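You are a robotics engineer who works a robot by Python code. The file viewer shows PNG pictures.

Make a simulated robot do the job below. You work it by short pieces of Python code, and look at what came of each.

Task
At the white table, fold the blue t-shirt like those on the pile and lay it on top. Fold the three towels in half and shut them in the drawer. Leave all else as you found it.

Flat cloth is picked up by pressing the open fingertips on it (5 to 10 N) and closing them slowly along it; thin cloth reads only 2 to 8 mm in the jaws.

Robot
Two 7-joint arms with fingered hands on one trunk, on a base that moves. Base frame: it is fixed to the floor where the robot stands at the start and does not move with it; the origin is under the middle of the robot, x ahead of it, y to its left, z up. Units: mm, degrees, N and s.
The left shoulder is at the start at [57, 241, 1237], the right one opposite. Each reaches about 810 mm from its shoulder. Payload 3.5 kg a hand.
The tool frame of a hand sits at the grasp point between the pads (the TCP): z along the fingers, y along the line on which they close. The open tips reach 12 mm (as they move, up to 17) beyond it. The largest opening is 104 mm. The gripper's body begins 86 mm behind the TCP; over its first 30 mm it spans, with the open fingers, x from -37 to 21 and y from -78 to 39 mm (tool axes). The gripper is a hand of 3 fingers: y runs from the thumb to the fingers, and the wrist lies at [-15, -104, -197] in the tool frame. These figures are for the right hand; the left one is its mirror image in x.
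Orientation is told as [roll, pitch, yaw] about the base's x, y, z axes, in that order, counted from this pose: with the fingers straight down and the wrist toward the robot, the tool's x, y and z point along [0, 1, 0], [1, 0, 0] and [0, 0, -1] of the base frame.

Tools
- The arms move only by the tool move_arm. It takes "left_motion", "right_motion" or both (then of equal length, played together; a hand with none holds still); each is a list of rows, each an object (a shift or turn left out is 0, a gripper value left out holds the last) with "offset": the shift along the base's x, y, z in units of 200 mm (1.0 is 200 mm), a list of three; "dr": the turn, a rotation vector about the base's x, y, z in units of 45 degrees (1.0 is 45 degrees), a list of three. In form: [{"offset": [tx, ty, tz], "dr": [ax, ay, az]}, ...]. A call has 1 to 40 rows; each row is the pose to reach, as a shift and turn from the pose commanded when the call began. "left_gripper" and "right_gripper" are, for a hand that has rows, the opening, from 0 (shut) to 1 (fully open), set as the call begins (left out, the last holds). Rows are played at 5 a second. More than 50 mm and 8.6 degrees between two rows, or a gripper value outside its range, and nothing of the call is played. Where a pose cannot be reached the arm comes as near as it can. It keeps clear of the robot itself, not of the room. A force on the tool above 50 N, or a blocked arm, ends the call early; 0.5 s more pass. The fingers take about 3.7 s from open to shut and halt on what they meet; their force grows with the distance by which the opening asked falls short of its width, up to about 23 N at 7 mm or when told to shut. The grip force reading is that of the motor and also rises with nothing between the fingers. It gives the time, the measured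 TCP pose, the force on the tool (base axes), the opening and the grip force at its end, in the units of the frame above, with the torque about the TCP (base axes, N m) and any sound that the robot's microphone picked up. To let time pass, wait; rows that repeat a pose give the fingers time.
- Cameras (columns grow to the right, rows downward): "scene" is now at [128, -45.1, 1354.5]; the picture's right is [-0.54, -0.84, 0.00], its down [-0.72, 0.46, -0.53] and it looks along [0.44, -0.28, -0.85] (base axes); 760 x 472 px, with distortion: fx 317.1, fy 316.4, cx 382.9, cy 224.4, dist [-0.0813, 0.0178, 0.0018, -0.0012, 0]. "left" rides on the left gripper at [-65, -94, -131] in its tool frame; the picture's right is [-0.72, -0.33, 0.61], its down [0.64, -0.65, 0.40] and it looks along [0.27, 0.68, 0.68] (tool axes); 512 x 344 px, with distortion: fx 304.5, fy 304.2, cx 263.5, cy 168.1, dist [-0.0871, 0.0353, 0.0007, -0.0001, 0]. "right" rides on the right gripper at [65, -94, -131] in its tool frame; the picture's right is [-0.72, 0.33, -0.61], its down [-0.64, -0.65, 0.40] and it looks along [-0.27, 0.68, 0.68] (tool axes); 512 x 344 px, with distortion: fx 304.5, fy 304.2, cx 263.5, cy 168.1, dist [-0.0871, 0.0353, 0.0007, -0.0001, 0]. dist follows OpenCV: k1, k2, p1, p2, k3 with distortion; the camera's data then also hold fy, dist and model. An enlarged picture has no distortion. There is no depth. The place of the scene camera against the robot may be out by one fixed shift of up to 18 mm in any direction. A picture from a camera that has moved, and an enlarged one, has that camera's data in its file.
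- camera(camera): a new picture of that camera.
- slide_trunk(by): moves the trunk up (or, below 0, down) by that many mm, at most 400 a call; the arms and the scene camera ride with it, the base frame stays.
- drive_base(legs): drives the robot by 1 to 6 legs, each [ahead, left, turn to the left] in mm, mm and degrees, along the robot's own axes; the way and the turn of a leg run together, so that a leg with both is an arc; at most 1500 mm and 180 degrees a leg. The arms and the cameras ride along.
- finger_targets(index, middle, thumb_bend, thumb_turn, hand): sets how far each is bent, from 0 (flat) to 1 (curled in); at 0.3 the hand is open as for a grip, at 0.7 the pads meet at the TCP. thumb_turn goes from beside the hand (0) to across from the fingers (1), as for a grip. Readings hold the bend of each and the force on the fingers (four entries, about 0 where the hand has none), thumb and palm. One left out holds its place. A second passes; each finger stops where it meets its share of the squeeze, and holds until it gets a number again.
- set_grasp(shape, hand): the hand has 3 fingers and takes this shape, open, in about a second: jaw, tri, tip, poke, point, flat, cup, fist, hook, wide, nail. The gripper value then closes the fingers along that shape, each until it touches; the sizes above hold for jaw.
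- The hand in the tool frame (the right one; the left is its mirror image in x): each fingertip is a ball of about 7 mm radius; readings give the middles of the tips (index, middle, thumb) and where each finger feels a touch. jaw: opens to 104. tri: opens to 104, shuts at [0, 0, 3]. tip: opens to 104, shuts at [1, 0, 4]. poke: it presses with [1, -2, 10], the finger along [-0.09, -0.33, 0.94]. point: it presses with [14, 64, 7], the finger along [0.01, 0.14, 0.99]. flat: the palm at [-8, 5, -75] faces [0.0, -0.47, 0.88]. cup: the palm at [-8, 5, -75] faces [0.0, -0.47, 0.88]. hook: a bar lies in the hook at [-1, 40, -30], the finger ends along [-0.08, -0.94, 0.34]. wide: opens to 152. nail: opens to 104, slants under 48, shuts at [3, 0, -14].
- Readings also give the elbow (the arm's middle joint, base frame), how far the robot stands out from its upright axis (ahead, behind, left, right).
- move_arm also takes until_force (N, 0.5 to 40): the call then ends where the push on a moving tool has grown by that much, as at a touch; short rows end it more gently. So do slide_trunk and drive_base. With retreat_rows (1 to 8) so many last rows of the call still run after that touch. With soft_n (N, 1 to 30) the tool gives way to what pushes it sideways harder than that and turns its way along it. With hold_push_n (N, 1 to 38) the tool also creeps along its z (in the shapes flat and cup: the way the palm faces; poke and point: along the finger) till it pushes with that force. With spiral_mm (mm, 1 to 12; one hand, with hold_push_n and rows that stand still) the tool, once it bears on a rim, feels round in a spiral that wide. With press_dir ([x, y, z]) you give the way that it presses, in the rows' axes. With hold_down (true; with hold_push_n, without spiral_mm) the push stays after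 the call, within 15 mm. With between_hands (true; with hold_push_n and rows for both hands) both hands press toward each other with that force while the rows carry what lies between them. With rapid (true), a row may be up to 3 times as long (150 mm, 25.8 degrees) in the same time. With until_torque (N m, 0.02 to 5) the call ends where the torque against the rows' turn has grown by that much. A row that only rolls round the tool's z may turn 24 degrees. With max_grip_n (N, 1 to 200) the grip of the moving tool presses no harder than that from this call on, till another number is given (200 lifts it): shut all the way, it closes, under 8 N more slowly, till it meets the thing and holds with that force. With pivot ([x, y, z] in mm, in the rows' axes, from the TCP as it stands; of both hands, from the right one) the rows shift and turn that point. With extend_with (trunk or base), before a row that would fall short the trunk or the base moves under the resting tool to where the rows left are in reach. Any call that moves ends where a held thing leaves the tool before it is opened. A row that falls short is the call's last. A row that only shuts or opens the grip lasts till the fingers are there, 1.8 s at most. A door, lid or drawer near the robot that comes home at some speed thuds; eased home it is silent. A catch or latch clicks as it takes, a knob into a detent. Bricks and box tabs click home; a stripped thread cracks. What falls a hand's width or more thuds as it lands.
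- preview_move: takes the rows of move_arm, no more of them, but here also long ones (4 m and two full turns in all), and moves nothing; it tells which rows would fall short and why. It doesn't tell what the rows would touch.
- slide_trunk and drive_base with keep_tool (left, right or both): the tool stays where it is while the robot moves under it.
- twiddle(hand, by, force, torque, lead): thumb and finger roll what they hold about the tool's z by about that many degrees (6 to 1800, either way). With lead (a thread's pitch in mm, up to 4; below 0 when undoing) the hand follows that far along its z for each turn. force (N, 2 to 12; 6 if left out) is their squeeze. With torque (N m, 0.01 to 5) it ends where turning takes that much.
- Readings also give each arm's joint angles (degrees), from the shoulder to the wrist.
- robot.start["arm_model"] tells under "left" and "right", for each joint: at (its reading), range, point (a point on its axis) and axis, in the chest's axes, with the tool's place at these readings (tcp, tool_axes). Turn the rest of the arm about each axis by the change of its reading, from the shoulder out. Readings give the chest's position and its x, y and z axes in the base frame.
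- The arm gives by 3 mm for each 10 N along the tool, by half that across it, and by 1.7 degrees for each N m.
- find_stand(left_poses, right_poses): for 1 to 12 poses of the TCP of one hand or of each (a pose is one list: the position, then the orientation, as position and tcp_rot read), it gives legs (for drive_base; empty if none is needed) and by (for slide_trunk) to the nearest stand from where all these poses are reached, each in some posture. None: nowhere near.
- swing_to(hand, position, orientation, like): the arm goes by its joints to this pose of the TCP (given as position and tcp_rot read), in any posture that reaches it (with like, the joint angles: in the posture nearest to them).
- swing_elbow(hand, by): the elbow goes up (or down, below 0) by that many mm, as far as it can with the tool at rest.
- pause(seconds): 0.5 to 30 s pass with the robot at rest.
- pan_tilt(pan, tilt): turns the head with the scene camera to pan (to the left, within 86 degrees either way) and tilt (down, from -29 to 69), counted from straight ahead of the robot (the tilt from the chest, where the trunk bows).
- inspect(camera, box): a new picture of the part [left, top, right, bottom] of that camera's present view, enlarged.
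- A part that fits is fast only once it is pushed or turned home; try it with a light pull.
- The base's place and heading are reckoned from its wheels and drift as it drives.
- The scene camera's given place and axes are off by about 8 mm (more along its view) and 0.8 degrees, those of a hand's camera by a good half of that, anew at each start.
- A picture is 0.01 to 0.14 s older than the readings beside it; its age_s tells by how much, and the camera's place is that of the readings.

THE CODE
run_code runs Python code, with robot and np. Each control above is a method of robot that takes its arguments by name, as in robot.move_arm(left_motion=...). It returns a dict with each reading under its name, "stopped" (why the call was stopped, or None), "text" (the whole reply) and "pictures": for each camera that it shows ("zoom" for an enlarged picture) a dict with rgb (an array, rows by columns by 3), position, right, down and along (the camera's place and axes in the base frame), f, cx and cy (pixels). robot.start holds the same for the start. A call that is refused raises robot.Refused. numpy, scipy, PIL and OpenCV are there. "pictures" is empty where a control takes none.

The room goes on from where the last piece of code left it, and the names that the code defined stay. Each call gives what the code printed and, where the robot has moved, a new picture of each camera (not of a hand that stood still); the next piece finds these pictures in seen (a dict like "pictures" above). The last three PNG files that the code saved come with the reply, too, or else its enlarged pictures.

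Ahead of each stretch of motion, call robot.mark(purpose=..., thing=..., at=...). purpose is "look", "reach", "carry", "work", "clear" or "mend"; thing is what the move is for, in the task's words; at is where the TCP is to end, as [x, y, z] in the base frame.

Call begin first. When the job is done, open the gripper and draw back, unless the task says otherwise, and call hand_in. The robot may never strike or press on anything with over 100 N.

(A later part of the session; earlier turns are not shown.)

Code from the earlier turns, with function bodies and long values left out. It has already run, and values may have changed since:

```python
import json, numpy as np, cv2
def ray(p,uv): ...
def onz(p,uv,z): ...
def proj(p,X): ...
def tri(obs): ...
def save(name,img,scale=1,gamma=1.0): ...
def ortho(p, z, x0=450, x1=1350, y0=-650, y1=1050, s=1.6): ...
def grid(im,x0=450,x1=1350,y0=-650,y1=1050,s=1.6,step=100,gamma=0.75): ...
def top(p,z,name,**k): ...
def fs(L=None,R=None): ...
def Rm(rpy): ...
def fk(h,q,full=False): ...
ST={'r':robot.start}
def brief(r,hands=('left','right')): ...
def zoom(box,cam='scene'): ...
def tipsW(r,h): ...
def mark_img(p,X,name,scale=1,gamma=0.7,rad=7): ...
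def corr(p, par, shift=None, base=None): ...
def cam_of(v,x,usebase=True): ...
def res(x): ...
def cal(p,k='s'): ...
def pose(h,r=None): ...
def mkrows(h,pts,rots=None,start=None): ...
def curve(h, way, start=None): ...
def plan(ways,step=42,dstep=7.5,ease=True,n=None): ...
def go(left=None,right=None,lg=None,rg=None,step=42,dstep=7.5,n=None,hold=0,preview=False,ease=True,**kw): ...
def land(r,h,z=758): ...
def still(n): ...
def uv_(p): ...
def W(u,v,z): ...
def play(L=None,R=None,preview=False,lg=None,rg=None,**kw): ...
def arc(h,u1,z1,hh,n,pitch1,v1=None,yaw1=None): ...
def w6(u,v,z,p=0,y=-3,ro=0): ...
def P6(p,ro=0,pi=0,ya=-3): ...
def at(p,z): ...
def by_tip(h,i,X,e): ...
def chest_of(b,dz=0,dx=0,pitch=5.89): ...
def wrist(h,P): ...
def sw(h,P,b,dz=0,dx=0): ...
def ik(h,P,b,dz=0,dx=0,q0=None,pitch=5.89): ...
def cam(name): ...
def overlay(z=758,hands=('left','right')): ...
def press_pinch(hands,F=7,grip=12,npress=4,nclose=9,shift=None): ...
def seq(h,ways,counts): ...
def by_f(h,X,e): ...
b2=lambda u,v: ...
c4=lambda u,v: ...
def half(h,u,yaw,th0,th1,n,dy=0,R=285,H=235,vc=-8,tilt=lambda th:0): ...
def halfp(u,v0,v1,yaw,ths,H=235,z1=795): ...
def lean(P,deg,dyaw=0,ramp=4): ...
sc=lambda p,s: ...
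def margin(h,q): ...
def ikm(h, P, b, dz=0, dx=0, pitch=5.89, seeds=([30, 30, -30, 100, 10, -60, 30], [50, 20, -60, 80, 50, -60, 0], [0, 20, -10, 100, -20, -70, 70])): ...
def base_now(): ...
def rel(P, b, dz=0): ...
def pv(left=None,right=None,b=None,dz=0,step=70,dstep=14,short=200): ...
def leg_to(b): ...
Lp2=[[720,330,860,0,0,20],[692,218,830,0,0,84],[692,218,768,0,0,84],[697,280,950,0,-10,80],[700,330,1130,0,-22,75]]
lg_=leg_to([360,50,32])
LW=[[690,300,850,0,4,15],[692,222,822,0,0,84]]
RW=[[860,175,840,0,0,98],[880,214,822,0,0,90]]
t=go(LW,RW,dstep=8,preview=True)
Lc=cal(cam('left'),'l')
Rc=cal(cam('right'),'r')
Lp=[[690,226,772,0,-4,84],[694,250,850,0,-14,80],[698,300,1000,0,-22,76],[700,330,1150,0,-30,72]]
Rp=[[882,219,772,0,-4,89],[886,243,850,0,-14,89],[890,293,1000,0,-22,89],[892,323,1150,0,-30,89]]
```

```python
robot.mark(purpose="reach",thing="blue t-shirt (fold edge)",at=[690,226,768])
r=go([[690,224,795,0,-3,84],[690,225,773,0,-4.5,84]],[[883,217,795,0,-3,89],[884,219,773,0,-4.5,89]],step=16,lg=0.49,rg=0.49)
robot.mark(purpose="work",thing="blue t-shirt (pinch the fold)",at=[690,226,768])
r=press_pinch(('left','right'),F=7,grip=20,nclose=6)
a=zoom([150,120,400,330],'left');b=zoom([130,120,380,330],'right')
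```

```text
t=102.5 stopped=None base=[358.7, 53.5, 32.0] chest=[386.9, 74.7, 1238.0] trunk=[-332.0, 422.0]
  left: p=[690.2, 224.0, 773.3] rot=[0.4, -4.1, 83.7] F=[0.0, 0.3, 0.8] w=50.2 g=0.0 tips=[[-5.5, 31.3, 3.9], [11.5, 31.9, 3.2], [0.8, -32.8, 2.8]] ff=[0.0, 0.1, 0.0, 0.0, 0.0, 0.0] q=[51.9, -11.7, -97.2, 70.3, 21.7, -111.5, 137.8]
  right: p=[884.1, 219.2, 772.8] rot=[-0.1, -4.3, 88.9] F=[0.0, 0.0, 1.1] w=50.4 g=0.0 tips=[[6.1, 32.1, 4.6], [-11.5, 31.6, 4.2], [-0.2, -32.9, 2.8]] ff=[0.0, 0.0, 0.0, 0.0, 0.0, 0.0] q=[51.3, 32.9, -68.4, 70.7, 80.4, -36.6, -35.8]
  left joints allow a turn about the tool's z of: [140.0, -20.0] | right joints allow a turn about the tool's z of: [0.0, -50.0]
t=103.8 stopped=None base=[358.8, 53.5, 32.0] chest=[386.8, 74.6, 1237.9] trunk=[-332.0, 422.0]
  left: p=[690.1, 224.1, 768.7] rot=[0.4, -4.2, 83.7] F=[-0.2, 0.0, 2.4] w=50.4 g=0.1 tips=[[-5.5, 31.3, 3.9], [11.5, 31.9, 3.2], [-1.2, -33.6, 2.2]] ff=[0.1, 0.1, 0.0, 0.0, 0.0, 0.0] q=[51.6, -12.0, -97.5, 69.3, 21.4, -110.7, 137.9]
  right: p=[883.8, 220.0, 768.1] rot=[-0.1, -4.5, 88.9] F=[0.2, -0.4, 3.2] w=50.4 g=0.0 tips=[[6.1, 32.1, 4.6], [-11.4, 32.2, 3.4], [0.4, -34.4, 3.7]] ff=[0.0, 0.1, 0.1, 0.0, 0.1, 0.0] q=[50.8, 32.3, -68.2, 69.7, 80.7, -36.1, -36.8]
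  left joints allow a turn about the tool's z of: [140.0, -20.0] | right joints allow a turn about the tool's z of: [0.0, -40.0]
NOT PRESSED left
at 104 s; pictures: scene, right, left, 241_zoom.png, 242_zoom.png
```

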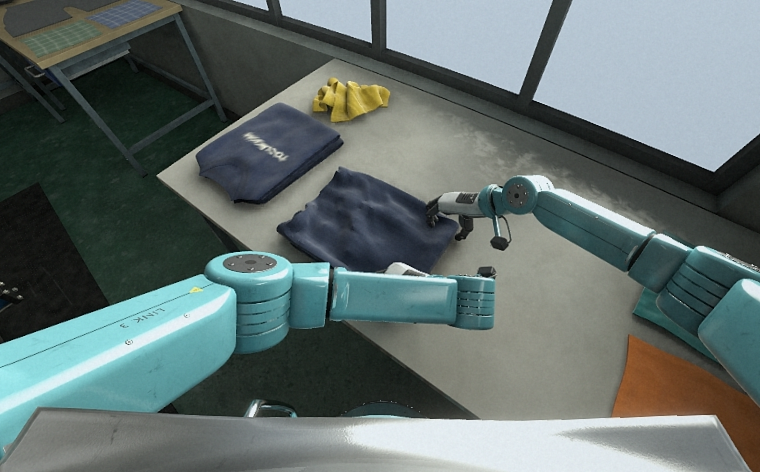

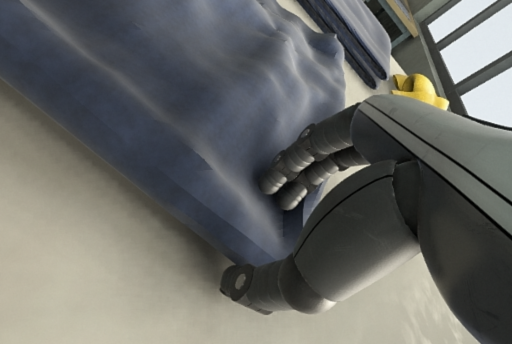

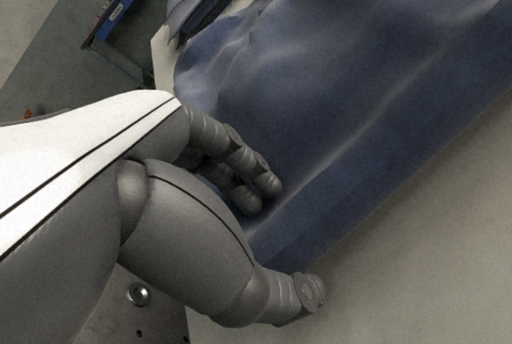

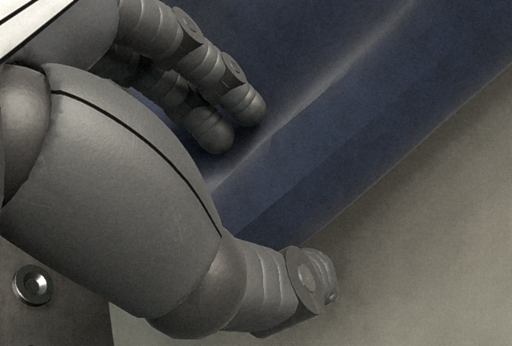

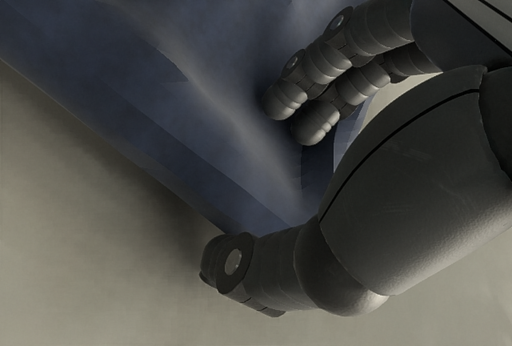

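```python
r=press_pinch(('left','right'),F=7,grip=20,npress=4,nclose=6)
a=zoom([150,120,400,330],'left');b=zoom([130,120,380,330],'right')
```

```text
t=106.7 stopped=None base=[358.8, 53.5, 32.0] chest=[386.4, 74.3, 1238.0] trunk=[-332.0, 422.0]
  left: p=[690.0, 225.0, 766.6] rot=[0.3, -4.4, 83.8] F=[0.6, -1.4, 5.5] w=50.7 g=0.0 tips=[[-5.5, 31.3, 3.9], [11.5, 31.9, 3.2], [-1.2, -33.6, 2.2]] ff=[0.0, 0.0, 0.0, 0.2, 0.0, 0.0] q=[51.4, -12.1, -97.7, 68.7, 21.2, -110.4, 137.8]
  right: p=[884.0, 220.5, 766.4] rot=[-0.2, -4.9, 88.9] F=[-0.7, -1.1, 6.0] w=49.8 g=0.0 tips=[[6.1, 32.1, 4.6], [-10.8, 31.1, 4.6], [0.4, -34.4, 3.7]] ff=[0.0, 0.0, 0.1, 0.1, 0.0, 0.0] q=[50.5, 32.1, -68.0, 69.2, 81.3, -35.7, -37.8]
  left joints allow a turn about the tool's z of: [140.0, -20.0] | right joints allow a turn about the tool's z of: [0.0, -40.0]
t=110.4 stopped=None base=[358.7, 53.6, 32.0] chest=[386.2, 74.6, 1237.9] trunk=[-332.0, 422.0]
  left: p=[690.5, 226.0, 768.1] rot=[0.2, -4.5, 83.8] F=[1.4, 1.8, 7.4] w=13.0 g=19.9 tips=[[-6.2, 12.4, 4.4], [10.9, 14.1, 2.9], [-2.3, -9.0, 2.4]] ff=[0.1, 0.0, 0.0, 0.1, 0.1, 0.0] q=[51.5, -11.9, -97.5, 69.0, 21.1, -110.6, 137.9]
  right: p=[883.4, 221.3, 767.4] rot=[-0.1, -4.8, 88.9] F=[-2.0, 0.5, 6.5] w=9.0 g=19.4 tips=[[5.4, 11.7, 3.1], [-10.7, 13.5, 3.4], [0.8, -7.3, 2.3]] ff=[0.1, 0.0, 0.0, 0.0, 0.1, 0.0] q=[50.6, 32.1, -67.9, 69.2, 81.3, -35.9, -37.7]
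  left joints allow a turn about the tool's z of: [140.0, -20.0] | right joints allow a turn about the tool's z of: [0.0, -40.0]
at 111 s; pictures: scene, right, left, 246_zoom.png, 247_zoom.png
```

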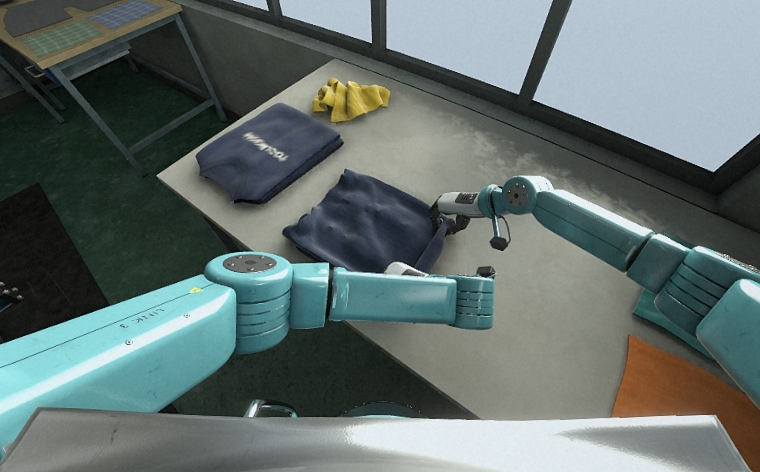

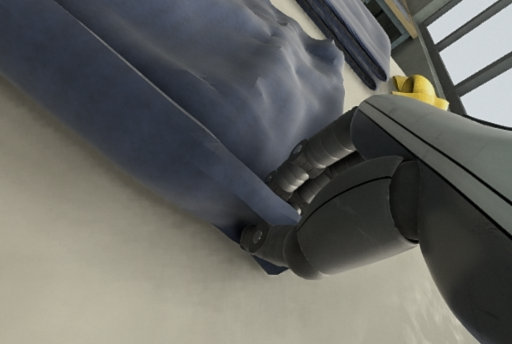

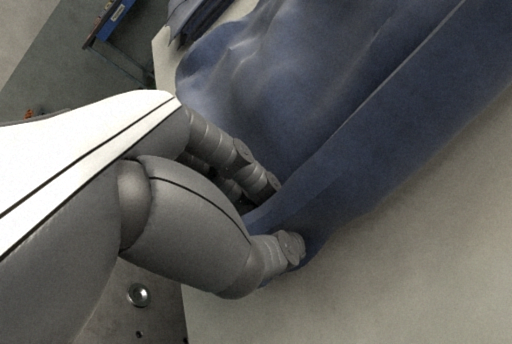

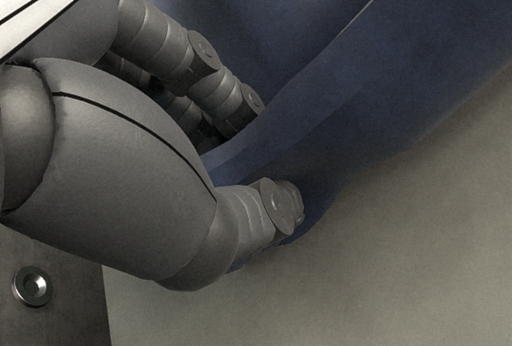

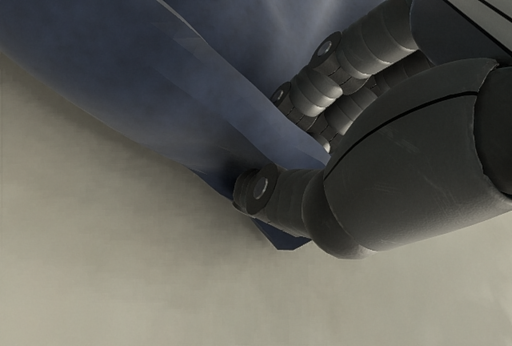

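```python
Lp=[[691,232,795,0,-8,83],[694,258,860,0,-15,81],[698,310,1000,0,-22,78],[701,350,1135,0,-28,76]]
Rp=[[884,227,795,0,-8,89],[887,253,860,0,-15,89],[891,303,1000,0,-22,88],[894,340,1135,0,-28,87]]
t=go(Lp,Rp,step=28,preview=True)
if 'every row' in t:
    robot.mark(purpose="carry",thing="blue t-shirt",at=[701,350,1135])
    r=go(Lp,Rp,step=28)
```

```text
15 rows: every row is in reach
left fingertips at the last pose, as now bent (base frame): [[711.0, 359.0, 1134.0], [695.0, 366.0, 1135.0], [701.0, 341.0, 1126.0]]
right fingertips at the last pose, as now bent (base frame): [[891.0, 352.0, 1133.0], [907.0, 352.0, 1135.0], [895.0, 334.0, 1126.0]]
t=117.2 stopped=None base=[358.8, 53.6, 32.0] chest=[387.2, 74.8, 1237.9] trunk=[-332.0, 422.0]
  left: p=[701.0, 348.9, 1132.1] rot=[0.2, -27.7, 75.7] F=[0.2, -0.7, 0.5] w=8.5 g=19.8 tips=[[-8.1, 10.6, 4.1], [10.0, 12.2, 4.4], [-2.3, -9.0, 2.4]] ff=[0.0, 0.0, 0.0, 0.1, 0.1, 0.0] q=[126.9, -2.6, -111.1, 109.1, 78.5, -115.4, 144.1]
  right: p=[894.9, 339.1, 1131.5] rot=[0.1, -28.0, 87.1] F=[-0.4, 0.5, 0.1] w=8.5 g=20.3 tips=[[5.4, 11.7, 3.1], [-10.9, 13.0, 3.1], [0.8, -7.3, 2.3]] ff=[0.1, 0.1, 0.0, 0.0, 0.0, 0.1] q=[76.5, 31.6, -55.7, 87.4, 81.0, -47.6, -10.1]
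  left joints allow a turn about the tool's z of: [290.0, -50.0] | right joints allow a turn about the tool's z of: [170.0, -70.0]
at 117 s; pictures: scene, right, left
```

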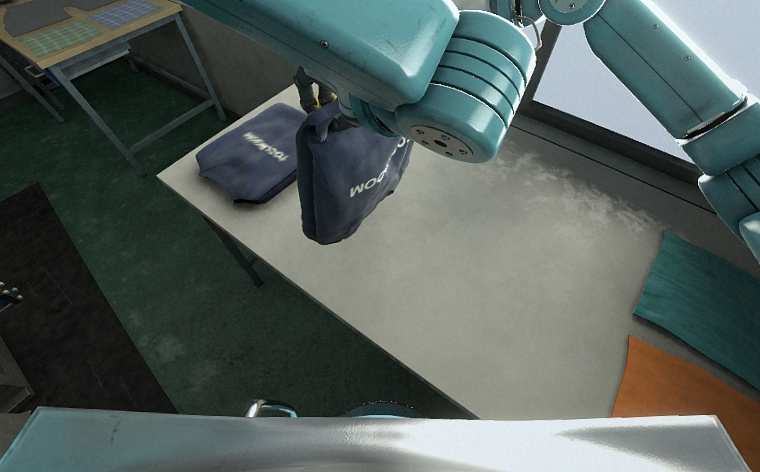

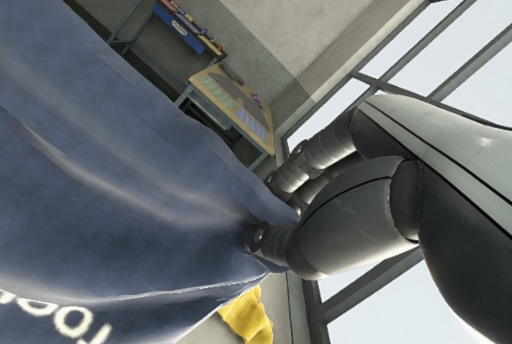

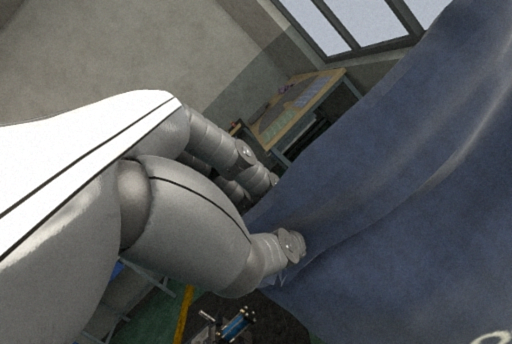

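```python
PY=-4.7;pa=np.array([np.cos(np.radians(PY)),np.sin(np.radians(PY)),0]);pb=np.array([-pa[1],pa[0],0]);PC=np.array([684,775,0.])
def pair(c,yaw,z,pitch,toe=8,half=97):
    b=np.array([-np.sin(np.radians(yaw)),np.cos(np.radians(yaw)),0]);c=np.array([c[0],c[1],z],float)
    return np.r_[c+b*half,0,pitch,yaw-toe],np.r_[c-b*half,0,pitch,yaw+toe*0.3]
def lay(s,z,pitch): return pair(PC+pa*s,PY,z,pitch)
path=[lay(15,1135,-24),lay(15,1085,-22),lay(100,1005,-20),lay(200,900,-18),lay(300,805,-18)]
for b,dz in(([270,790,-4.7],0),([270,790,-4.7],-100),([300,790,-4.7],-50),([300,790,-4.7],-100),([330,790,-4.7],0),([280,790,-4.7],-150)):
    mid=pair([765,315],60,1135,-26)
    L=[mid[0]]+[rel(p[0],b,dz) for p in path];R=[mid[1]]+[rel(p[1],b,dz) for p in path]
    print(b,dz,pv(L,R,step=50,dstep=10,short=170))
```

```text
[270, 790, -4.7] 0 [3, 6, 7, 10, 13, 16] left hand would fall short: row 6, 7 (row 6: joint 4 at its end (1 is at the shoulder); short by 9.0 mm and 9.0 degrees; another posture of the arm reaches the last pose; || right hand would fall short: row 16 (row 16: the arm is stretched; short by 5.0 mm and 0.0 degrees; the last pose is in reach with the trunk moved by -100.0 mm; with exte
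[270, 790, -4.7] -100 [3, 6, 7, 10, 13, 16] every row is in reach
[300, 790, -4.7] -50 [3, 6, 7, 10, 13, 16] left hand would fall short: row 5, 6, 7, 8 (row 5: joint 4 at its end (1 is at the shoulder); short by 6.0 mm and 2.0 degrees; another posture of the arm reaches the last || right hand would fall short: row 7 (row 7: joint 4, 6 at its end (1 is at the shoulder); short by 41.0 mm and 1.0 degrees; another posture of the arm reaches the last pos
[300, 790, -4.7] -100 [3, 7, 8, 11, 14, 17] left hand would fall short: row 8 (row 8: joint 4 at its end (1 is at the shoulder); short by 41.0 mm and 1.0 degrees; another posture of the arm reaches the last pose; w
[330, 790, -4.7] 0 [3, 7, 8, 11, 14, 17] left hand would fall short: row 5, 6, 7, 8, 9, 10 (row 5: joint 4 at its end (1 is at the shoulder); short by 7.0 mm and 2.0 degrees; another posture of the arm reaches t || right hand would fall short: row 6, 7, 8, 9 (row 6: joint 4 at its end (1 is at the shoulder); short by 24.0 mm and 4.0 degrees; another posture of the arm reaches the la
[280, 790, -4.7] -150 [3, 7, 8, 11, 14, 17] every row is in reach
at 119 s; pictures: scene
```

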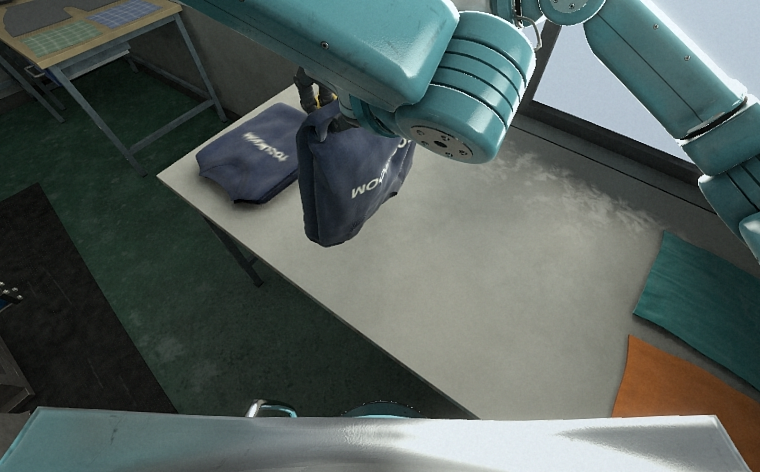

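```python
S7=cal(cam('scene'))
print('mat',onz(S7,[(38,184),(110,302),(177,410),(0,210)],0).tolist())
print('machine',onz(S7,[(35,392),(0,350)],0).tolist(),onz(S7,[(22,297)],300).tolist(),onz(S7,[(22,297)],700).tolist())
print('leg',onz(S7,[(261,286)],0).tolist())
z=zoom([0,170,260,420]);save('a.png',z['rgb'],1,0.55)
```

```text
mat [[359.7, 2646.7, 0.0], [197.4, 1483.6, 0.0], [96.3, 837.0, 0.0], [129.0, 2626.0, 0.0]]
machine [[-205.5, 1389.6, 0.0], [-215.7, 1704.2, 0.0]] [[68.5, 1505.1, 300.0]] [[218.9, 987.5, 700.0]]
leg [[662.0, 928.3, 0.0]]
at 119 s; pictures: a.png
```

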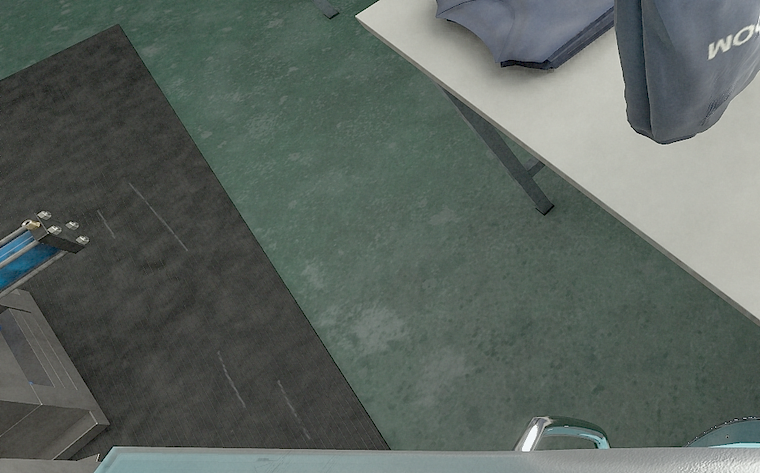

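```python
zm=cal(z);zl=cal(zoom([170,260,300,344],'left'),'l');save('a.png',zl['rgb'],1.5,0.55)
z2_=cal(zoom([0,265,70,330]));save('b.png',z2_['rgb'],1,0.55)
```

```text
at 119 s; pictures: a.png, b.png
```

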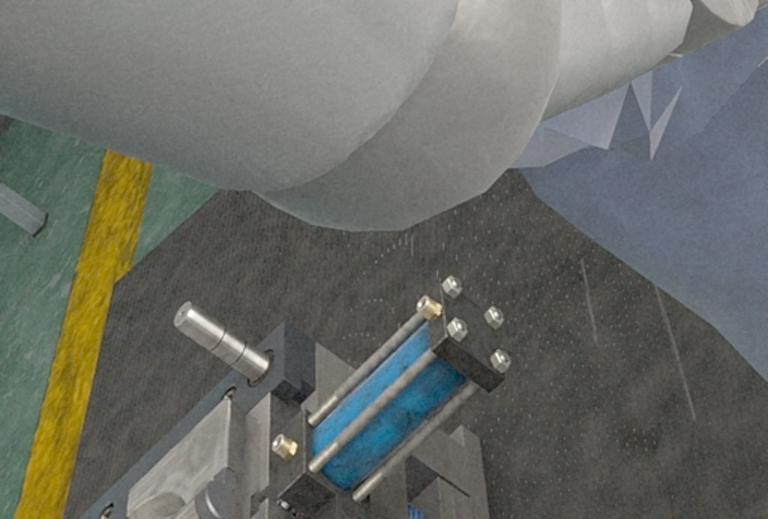

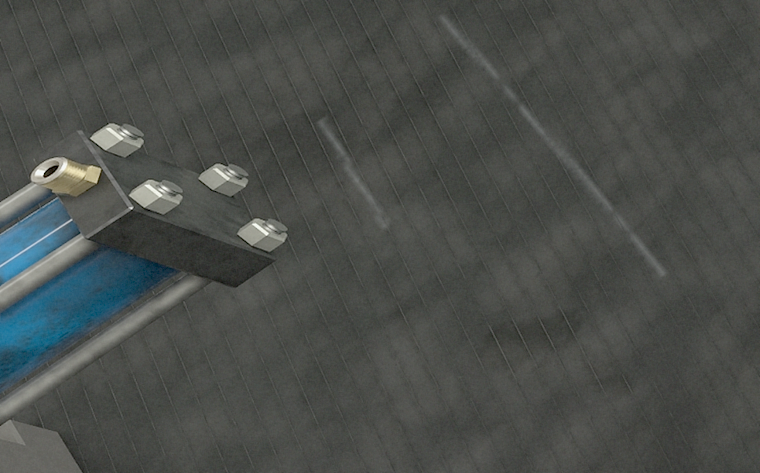

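```python
cy_=tri([(zl,sc((502,358),1.5)),(z2_,(268,232))]);print(cy_,tri([(zl,sc((458,327),1.5)),(z2_,(162,193))]))
if cy_[0][1]>1300:
    b0=base_now();c=b0[:2]+455*np.array([np.cos(np.radians(b0[2])),np.sin(np.radians(b0[2]))])
    mids=[pair([785,335],74,1148,-27,toe=10),pair([765,315],55,1162,-26),pair(c,b0[2],1172,-24)]
    Lw=[m[0] for m in mids];Rw=[m[1] for m in mids]
    t=go(Lw,Rw,step=25,dstep=5.5,preview=True)
    if 'every row' in t:
        robot.mark(purpose="carry",thing="blue t-shirt",at=list(Lw[-1][:3]))
        r=go(Lw,Rw,step=25,dstep=5.5)
```

```text
(array([  46.6, 1575.6,  249.3]), [0.1, 0.1]) (array([  48.9, 1569. ,  310. ]), [0.1, 0.1])
11 rows: every row is in reach
left fingertips at the last pose, as now bent (base frame): [[706.0, 378.0, 1173.0], [699.0, 395.0, 1173.0], [686.0, 375.0, 1167.0]]
right fingertips at the last pose, as now bent (base frame): [[802.0, 227.0, 1173.0], [812.0, 214.0, 1174.0], [790.0, 212.0, 1167.0]]
t=121.8 stopped=None base=[358.8, 53.5, 32.0] chest=[387.4, 74.8, 1237.4] trunk=[-332.0, 422.0]
  left: p=[691.5, 379.4, 1172.0] rot=[-0.2, -24.2, 24.2] F=[0.2, -0.9, 1.1] w=6.6 g=19.8 tips=[[-4.3, 11.5, 4.4], [11.1, 9.4, 2.5], [-2.3, -9.0, 2.4]] ff=[0.0, 0.0, 0.0, 0.0, 0.1, 0.0] q=[137.8, 36.8, -114.3, 138.4, 50.2, -73.0, 105.4]
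  right: p=[794.9, 215.0, 1171.4] rot=[0.2, -24.0, 34.3] F=[0.3, 1.7, -0.3] w=8.3 g=20.2 tips=[[5.4, 11.7, 3.1], [-10.8, 13.9, 3.8], [-2.2, -6.6, 1.9]] ff=[0.0, 0.1, 0.1, 0.0, 0.0, 0.0] q=[86.9, 31.5, -63.0, 137.2, 35.5, -111.3, 77.7]
  left joints allow a turn about the tool's z of: [50.0, -80.0] | right joints allow a turn about the tool's z of: [80.0, -250.0]
at 122 s; pictures: scene, right, left
```

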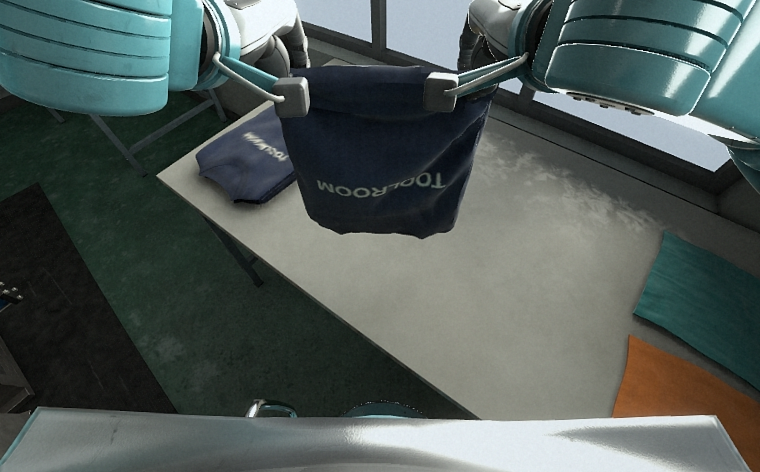

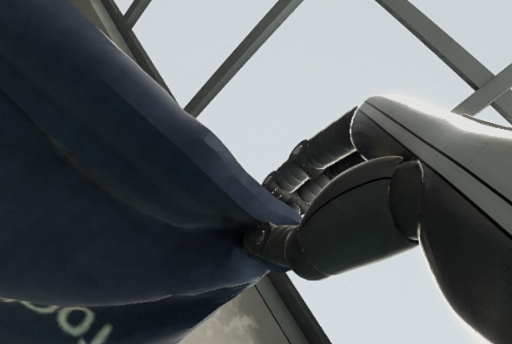

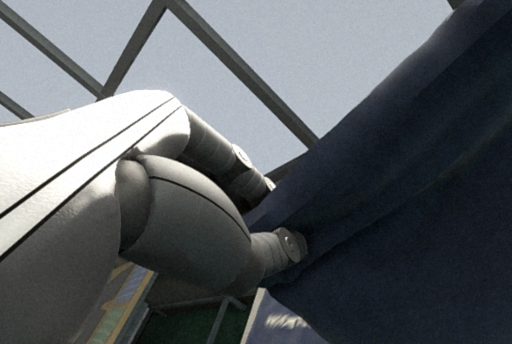

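```python
bt=[255,790,-2.0]
robot.mark(purpose="carry",thing="blue t-shirt",at=[713,871,1172])
r=brief(robot.drive_base(legs=[leg_to(bt)]));print(base_now())
S7=cal(cam('scene'));top(S7,775,'a.png',x0=550,x1=1150,y0=450,y1=1100,s=0.9,step=50)
```

```text
t=126.3 stopped=None base=[254.3, 787.3, -2.9] chest=[292.8, 786.5, 1237.5] trunk=[-332.0, 422.0]
  left: p=[717.3, 861.4, 1172.1] rot=[-0.3, -24.2, -10.6] F=[-0.5, 0.3, 0.7] w=5.8 g=20.4 tips=[[-9.2, 9.7, 3.7], [11.1, 9.4, 2.5], [-4.9, -10.1, 2.6]] ff=[0.1, 0.1, 0.0, 0.0, 0.0, 0.0] q=[137.7, 36.8, -114.3, 138.3, 50.2, -73.0, 105.5]
  right: p=[707.2, 666.9, 1172.1] rot=[-0.2, -24.0, -0.6] F=[0.4, 1.2, -0.3] w=8.2 g=19.8 tips=[[5.3, 11.2, 3.9], [-10.8, 13.9, 3.8], [-2.2, -6.6, 1.9]] ff=[0.1, 0.1, 0.1, 0.0, 0.0, 0.0] q=[87.0, 31.4, -63.1, 137.1, 35.5, -111.4, 77.4]
[257.85 788.35  -3.04]
at 126 s; pictures: scene, right, left, a.png
```

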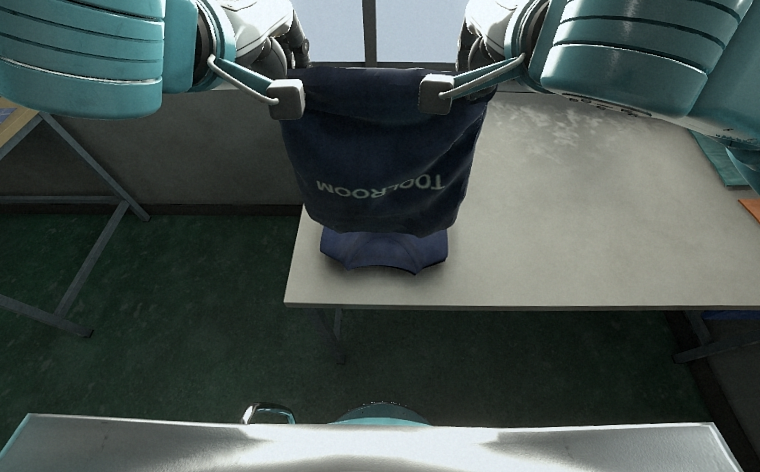

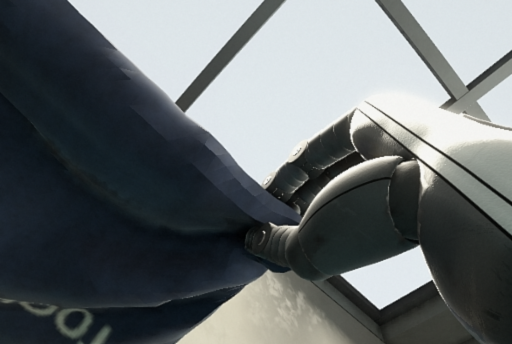

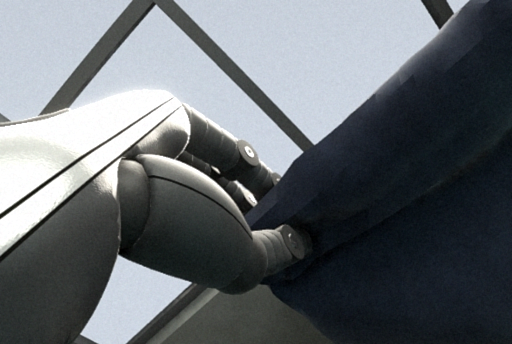

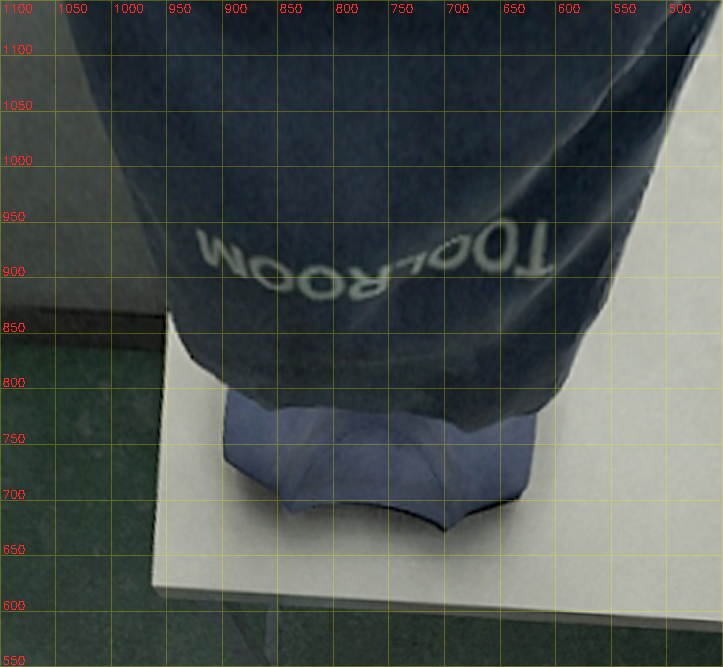

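```python
Za=zoom([295,170,475,290]);save('a.png',Za['rgb'],1,0.5)
for uv in ((343,233),(422,238),(318,222),(450,229),(380,193)):
    print(uv,[onz(S7,uv,z)[0].tolist() for z in (820,850,880)])
PY=-5.5;pa=np.array([np.cos(np.radians(PY)),np.sin(np.radians(PY)),0]);pb=np.array([-pa[1],pa[0],0]);PC=np.array([681,767,0.])
path=[lay(15,1135,-24),lay(15,1085,-22),lay(100,1005,-20),lay(200,900,-18),lay(300,805,-18)]
for dz in (0,-60,-100):
    print(dz,pv([rel(p[0],base_now(),dz) for p in path],[rel(p[1],base_now(),dz) for p in path],step=45))
```

```text
(343, 233) [[750.9, 844.0, 820.0], [731.1, 840.2, 850.0], [711.4, 836.4, 880.0]]
(422, 238) [[731.5, 682.2, 820.0], [712.8, 687.2, 850.0], [694.1, 692.3, 880.0]]
(318, 222) [[781.2, 898.0, 820.0], [759.8, 891.3, 850.0], [738.4, 884.5, 880.0]]
(450, 229) [[751.1, 621.0, 820.0], [731.3, 629.4, 850.0], [711.5, 637.8, 880.0]]
(380, 193) [[855.6, 763.6, 820.0], [830.1, 764.2, 850.0], [804.7, 764.8, 880.0]]
0 [1, 3, 6, 10, 14] left hand would fall short: row 14 (row 14: the arm is stretched; short by 17.0 mm and 0.0 degrees; the last pose is in reach with the trunk moved by -100.0 mm; with extend_with the robot looks for a  || right hand would fall short: row 14 (row 14: the arm is stretched; short by 5.0 mm and 0.0 degrees; the last pose is in reach with the trunk moved by -100.0 mm; with extend_with the robot looks for a 
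-60 [1, 3, 6, 10, 14] every row is in reach
-100 [2, 4, 7, 11, 15] every row is in reach
at 127 s; pictures: scene, a.png
```

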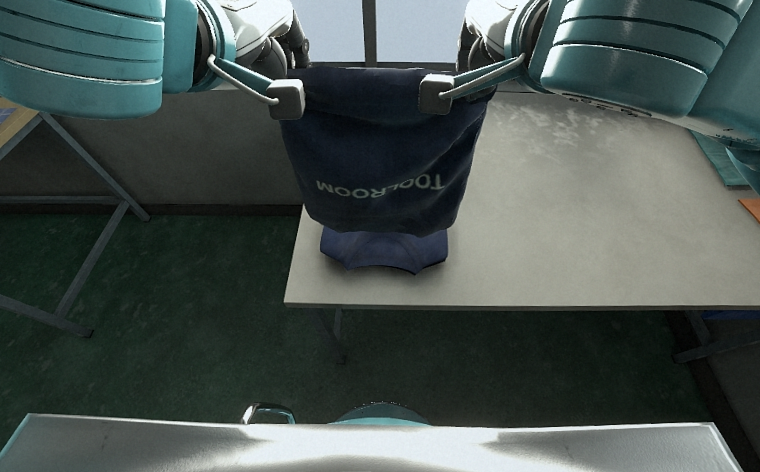

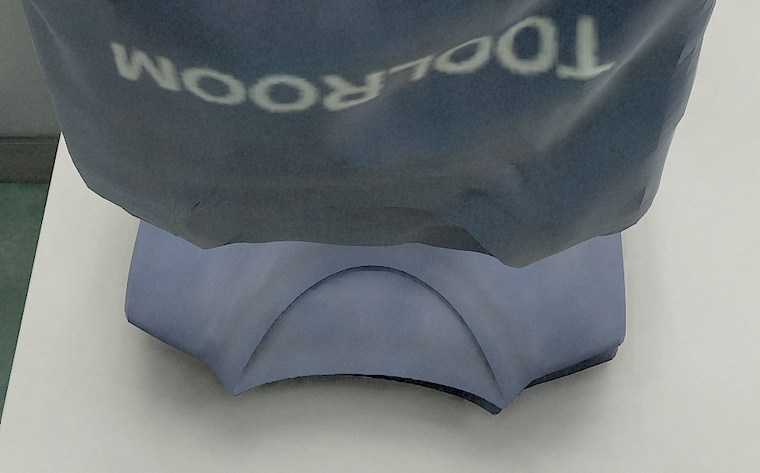

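```python
for s0,pt in((-10,-20),(-10,-26),(0,-24),(-20,-18)):
    p0=lay(s0,1172,pt)
    rest=[lay(s0+25,1085,pt),lay(100,1025,-20),lay(200,930,-19),lay(275,845,-18),lay(310,805,-18)]
    print(s0,pt,pv([p0[0]]+[rel(p[0],base_now(),-65) for p in rest],[p0[1]]+[rel(p[1],base_now(),-65) for p in rest],step=45))
```

```text
-10 -20 [2, 3, 6, 10, 13, 15] every row is in reach
-10 -26 [2, 3, 6, 10, 13, 15] left hand would fall short: row 2 (row 2: joint 4 at its end (1 is at the shoulder); short by 13.0 mm and 1.0 degrees; another posture of the arm reaches the last pose; with extend_with the robot look || right hand would fall short: row 2 (row 2: joint 4, 6 at its end (1 is at the shoulder); short by 9.0 mm and 1.0 degrees; another posture of the arm reaches the last pose; with extend_with the robot l
0 -24 [1, 2, 5, 9, 12, 14] every row is in reach
-20 -18 [2, 3, 6, 10, 13, 15] every row is in reach
at 127 s; pictures: scene
```

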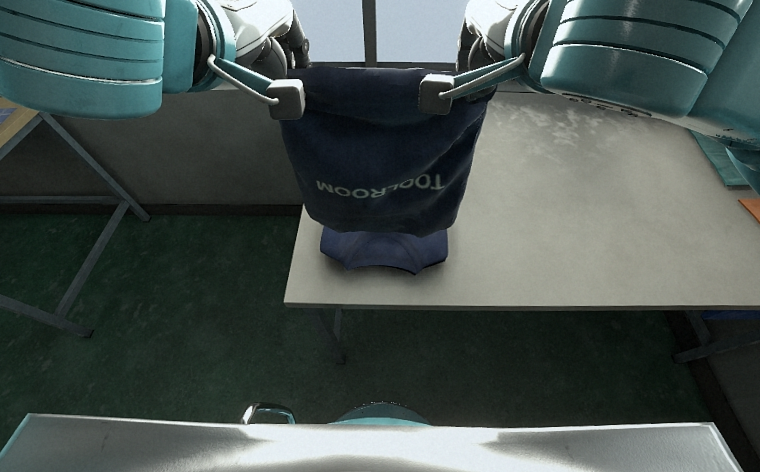

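```python
p0=lay(-12,1172,-20)
robot.mark(purpose="carry",thing="blue t-shirt",at=[float(p0[0][0]),float(p0[0][1]),1107])
r=go([p0[0]],[p0[1]],step=16)
r=brief(robot.slide_trunk(by=-65));print(r['chest axes'],r['stands out'])
Za=zoom([280,150,490,310]);save('a.png',Za['rgb'],1,0.5)
```

```text
t=128.4 stopped=None base=[254.3, 787.6, -2.9] chest=[292.7, 786.3, 1237.9] trunk=[-332.0, 422.0]
  left: p=[677.9, 864.0, 1171.9] rot=[-0.1, -20.2, -13.3] F=[-0.3, -0.2, 0.5] w=5.8 g=20.1 tips=[[-9.2, 9.7, 3.7], [11.1, 9.4, 2.5], [-4.9, -10.1, 2.6]] ff=[0.1, 0.0, 0.0, 0.0, 0.0, 0.1] q=[140.8, 38.8, -111.8, 143.3, 57.8, -72.6, 103.8]
  right: p=[659.9, 671.1, 1171.3] rot=[-0.1, -20.1, -3.1] F=[0.9, 0.4, 0.3] w=8.2 g=19.8 tips=[[5.3, 11.2, 3.5], [-9.2, 14.5, 4.1], [-2.2, -6.6, 1.9]] ff=[0.1, 0.1, 0.0, 0.1, 0.0, 0.0] q=[100.1, 30.7, -71.3, 142.2, 50.8, -115.1, 94.7]
  left joints allow a turn about the tool's z of: [50.0, -130.0] | right joints allow a turn about the tool's z of: [70.0, -260.0]
t=129.4 stopped=None base=[254.2, 787.6, -2.9] chest=[297.4, 786.2, 1217.7] trunk=[-311.0, 443.0]
  left: p=[678.2, 864.4, 1152.4] rot=[-0.1, -20.0, -13.4] F=[0.2, -0.5, 0.9] w=5.8 g=20.1 tips=[[-9.2, 9.7, 3.7], [11.1, 9.4, 2.5], [-4.9, -10.1, 2.6]] ff=[0.0, 0.1, 0.0, 0.1, 0.0, 0.0] q=[142.0, 39.1, -111.2, 143.9, 58.7, -72.8, 103.7]
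  right: p=[659.1, 671.5, 1152.0] rot=[0.0, -20.2, -3.0] F=[0.4, 0.1, 0.0] w=8.0 g=19.6 tips=[[5.3, 11.2, 3.5], [-10.8, 13.5, 4.3], [-2.2, -6.6, 1.9]] ff=[0.1, 0.0, 0.0, 0.0, 0.0, 0.0] q=[102.6, 30.7, -72.2, 143.1, 52.3, -115.1, 96.6]
  right hand out of reach, approached as far as the arm can: row 1
[[0.9917, -0.0527, -0.1176], [0.0531, 0.9986, 0.0], [0.1175, -0.0062, 0.9931]] [460.0, 240.0, 480.0, 440.0]
at 129 s; pictures: scene, right, left, a.png
```

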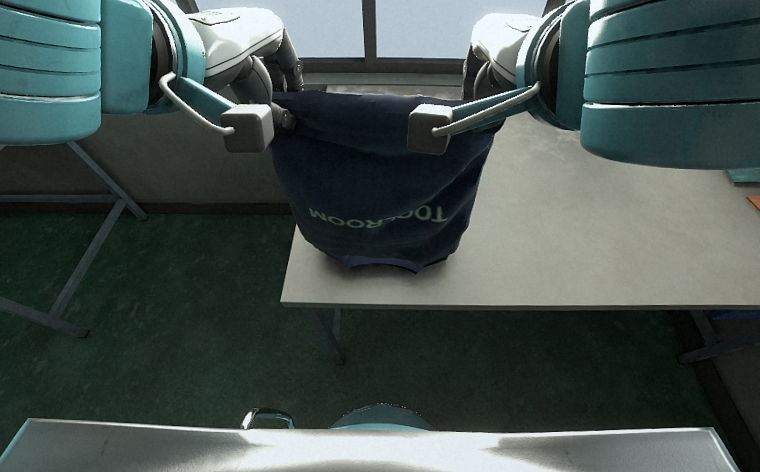

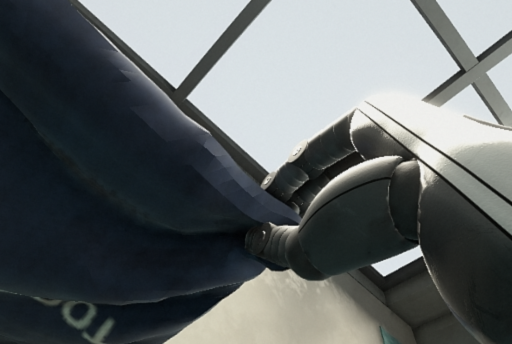

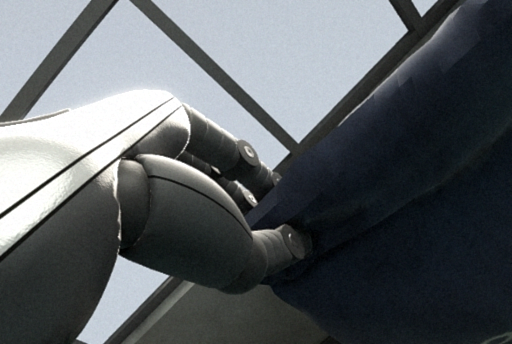

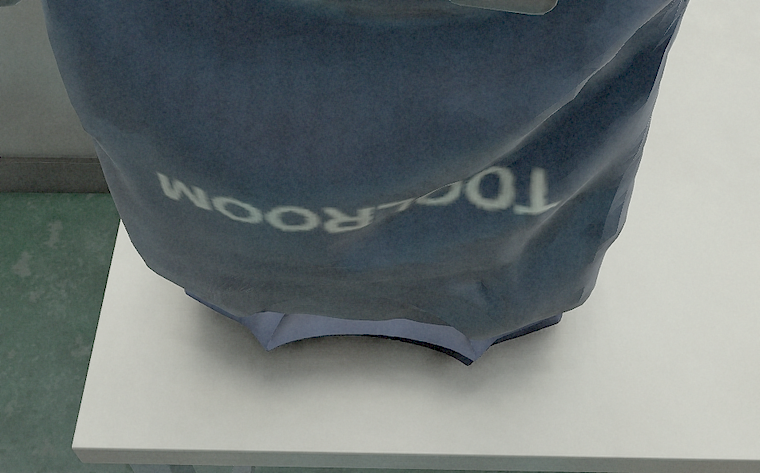

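```python
for pt in (-16,-12,-8):
    path=[lay(-9,1125,pt),lay(6,1098,pt),lay(45,1066,pt-1),lay(95,1035,-16)]
    t=go([p[0] for p in path],[p[1] for p in path],step=20,preview=True)
    if 'every row' in t: break
if 'every row' in t:
    robot.mark(purpose="carry",thing="blue t-shirt (lay it on the pile)",at=list(path[-1][0][:3]))
    r=go([p[0] for p in path],[p[1] for p in path],step=20)
    Za=zoom([280,140,490,310]);save('a.png',Za['rgb'],1,0.5)
```

```text
10 rows: every row is in reach
left fingertips at the last pose, as now bent (base frame): [[794.0, 843.0, 1034.0], [798.0, 862.0, 1035.0], [776.0, 851.0, 1029.0]]
right fingertips at the last pose, as now bent (base frame): [[779.0, 665.0, 1035.0], [781.0, 649.0, 1035.0], [761.0, 659.0, 1031.0]]
t=133.4 stopped=None base=[254.3, 787.6, -2.9] chest=[298.2, 786.2, 1217.2] trunk=[-311.0, 443.0]
  left: p=[785.5, 854.0, 1034.5] rot=[0.2, -16.0, -13.7] F=[-0.5, 0.4, 0.8] w=5.8 g=20.2 tips=[[-9.2, 9.7, 3.7], [11.1, 9.4, 2.5], [-4.9, -10.1, 2.6]] ff=[0.1, 0.0, 0.1, 0.1, 0.0, 0.0] q=[121.6, 32.4, -122.3, 122.2, 38.7, -60.4, 101.4]
  right: p=[766.8, 661.1, 1034.4] rot=[0.1, -15.9, -3.1] F=[0.4, 0.6, 0.0] w=8.0 g=20.2 tips=[[5.3, 11.2, 3.5], [-10.8, 13.5, 4.3], [-2.2, -6.6, 1.9]] ff=[0.0, 0.0, 0.1, 0.1, 0.1, 0.1] q=[96.9, 35.5, -94.1, 123.5, 34.8, -86.4, 91.7]
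  left joints allow a turn about the tool's z of: [50.0, -100.0] | right joints allow a turn about the tool's z of: [90.0, -240.0]
at 134 s; pictures: scene, right, left, a.png
```

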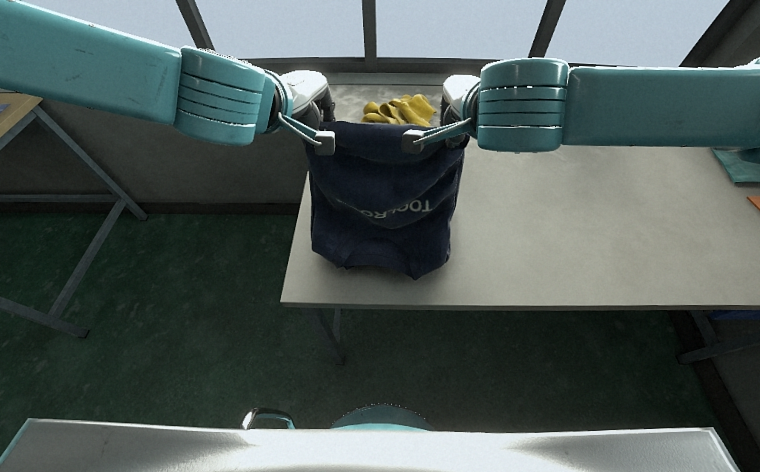

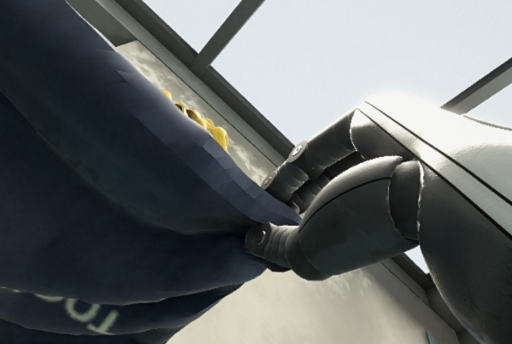

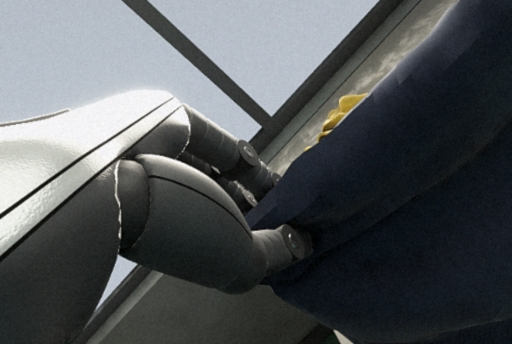

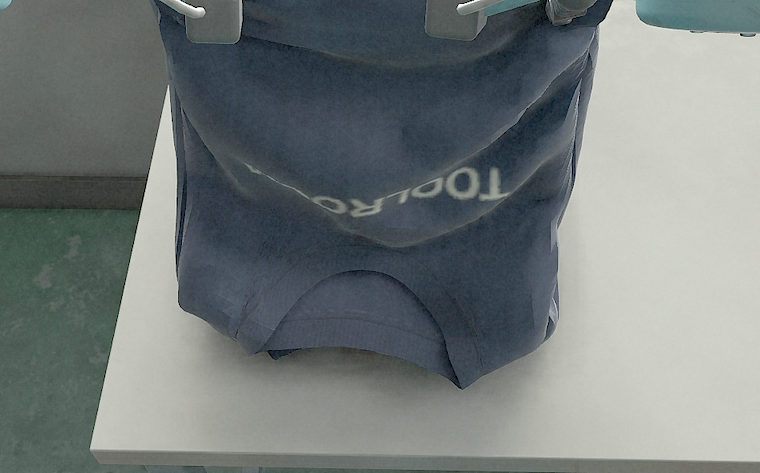

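```python
robot.mark(purpose="carry",thing="blue t-shirt (lay it on the pile)",at=list(lay(305,812,-14)[0][:3]))
path=[lay(155,1002,-16)]
r=go([p[0] for p in path],[p[1] for p in path],step=22)
r=brief(robot.slide_trunk(by=-55));print(r['chest axes'])
for pt in (-10,-14,-18,-22):
    path=[lay(215,910,-16),lay(270,858,(pt-16)/2),lay(300,822,pt)]
    t=go([p[0] for p in path],[p[1] for p in path],step=22,preview=True)
    if 'every row' in t: break
if 'every row' in t:
    r=go([p[0] for p in path],[p[1] for p in path],step=22)
S7=cal(cam('scene'));top(S7,790,'b.png',x0=550,x1=1150,y0=450,y1=1100,s=0.9,step=50)
Za=zoom([280,120,490,300]);save('a.png',Za['rgb'],1,0.5)
```

```text
t=135.0 stopped=None base=[254.3, 787.6, -2.9] chest=[298.1, 786.1, 1217.8] trunk=[-311.0, 443.0]
  left: p=[845.2, 848.6, 1001.7] rot=[-0.2, -16.0, -13.5] F=[-1.4, 0.4, 0.7] w=5.8 g=20.3 tips=[[-9.2, 9.7, 3.7], [11.1, 9.4, 2.5], [-4.9, -10.1, 2.6]] ff=[0.0, 0.0, 0.0, 0.0, 0.1, 0.0] q=[115.1, 28.2, -123.6, 106.9, 36.5, -51.4, 98.4]
  right: p=[826.0, 656.3, 1002.3] rot=[0.1, -15.9, -3.1] F=[0.4, 0.8, -0.3] w=8.0 g=20.2 tips=[[5.3, 11.2, 3.5], [-10.8, 13.5, 4.3], [-2.2, -6.6, 1.9]] ff=[0.0, 0.0, 0.0, 0.0, 0.1, 0.1] q=[93.1, 32.7, -95.5, 109.1, 31.3, -75.8, 87.0]
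  left joints allow a turn about the tool's z of: [40.0, -150.0] | right joints allow a turn about the tool's z of: [120.0, -50.0]
t=136.3 stopped=None base=[254.2, 787.6, -2.9] chest=[314.3, 785.2, 1162.0] trunk=[-256.0, 498.0]
  left: p=[844.1, 849.7, 947.8] rot=[0.0, -15.9, -13.5] F=[-0.4, 0.6, 0.7] w=5.8 g=19.9 tips=[[-9.2, 9.7, 3.7], [11.1, 9.4, 2.5], [-4.9, -10.1, 2.6]] ff=[0.1, 0.0, 0.1, 0.1, 0.1, 0.0] q=[74.6, 33.9, -69.4, 111.3, 26.7, -76.0, 61.9]
  right: p=[825.9, 655.8, 949.0] rot=[0.2, -16.0, -3.1] F=[0.5, 1.1, 0.2] w=7.8 g=20.3 tips=[[5.3, 11.2, 3.5], [-10.8, 14.0, 3.2], [-2.2, -6.6, 1.9]] ff=[0.0, 0.1, 0.0, 0.0, 0.0, 0.0] q=[61.6, 25.6, -54.5, 113.2, 13.8, -91.3, 57.8]
[[0.9849, -0.0523, -0.1648], [0.0531, 0.9986, 0.0], [0.1646, -0.0088, 0.9863]]
10 rows: every row is in reach
left fingertips at the last pose, as now bent (base frame): [[998.0, 823.0, 819.0], [1002.0, 842.0, 820.0], [979.0, 831.0, 817.0]]
right fingertips at the last pose, as now bent (base frame): [[982.0, 646.0, 819.0], [984.0, 630.0, 820.0], [964.0, 640.0, 817.0]]
t=138.9 stopped=None base=[254.3, 787.6, -2.9] chest=[314.6, 785.2, 1162.6] trunk=[-256.0, 498.0]
  left: p=[989.7, 833.4, 821.8] rot=[-0.3, -10.0, -13.3] F=[-1.2, 0.7, 1.4] w=5.8 g=20.2 tips=[[-9.2, 9.7, 3.7], [11.1, 9.4, 2.5], [-4.9, -10.1, 2.6]] ff=[0.0, 0.1, 0.0, 0.0, 0.1, 0.0] q=[75.6, 9.0, -72.6, 45.9, 37.0, -41.8, 38.4]
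  right: p=[970.3, 642.2, 821.2] rot=[-0.5, -10.0, -3.0] F=[0.0, 0.3, 0.7] w=7.8 g=20.0 tips=[[5.3, 11.2, 3.5], [-11.5, 14.6, 4.3], [-2.2, -6.6, 1.9]] ff=[0.1, 0.0, 0.0, 0.1, 0.1, 0.0] q=[67.3, 8.6, -55.8, 53.5, 16.8, -54.0, 44.6]
  left joints allow a turn about the tool's z of: [10.0, -40.0] | right joints allow a turn about the tool's z of: [40.0, -40.0]
at 139 s; pictures: scene, right, left, b.png, a.png
```

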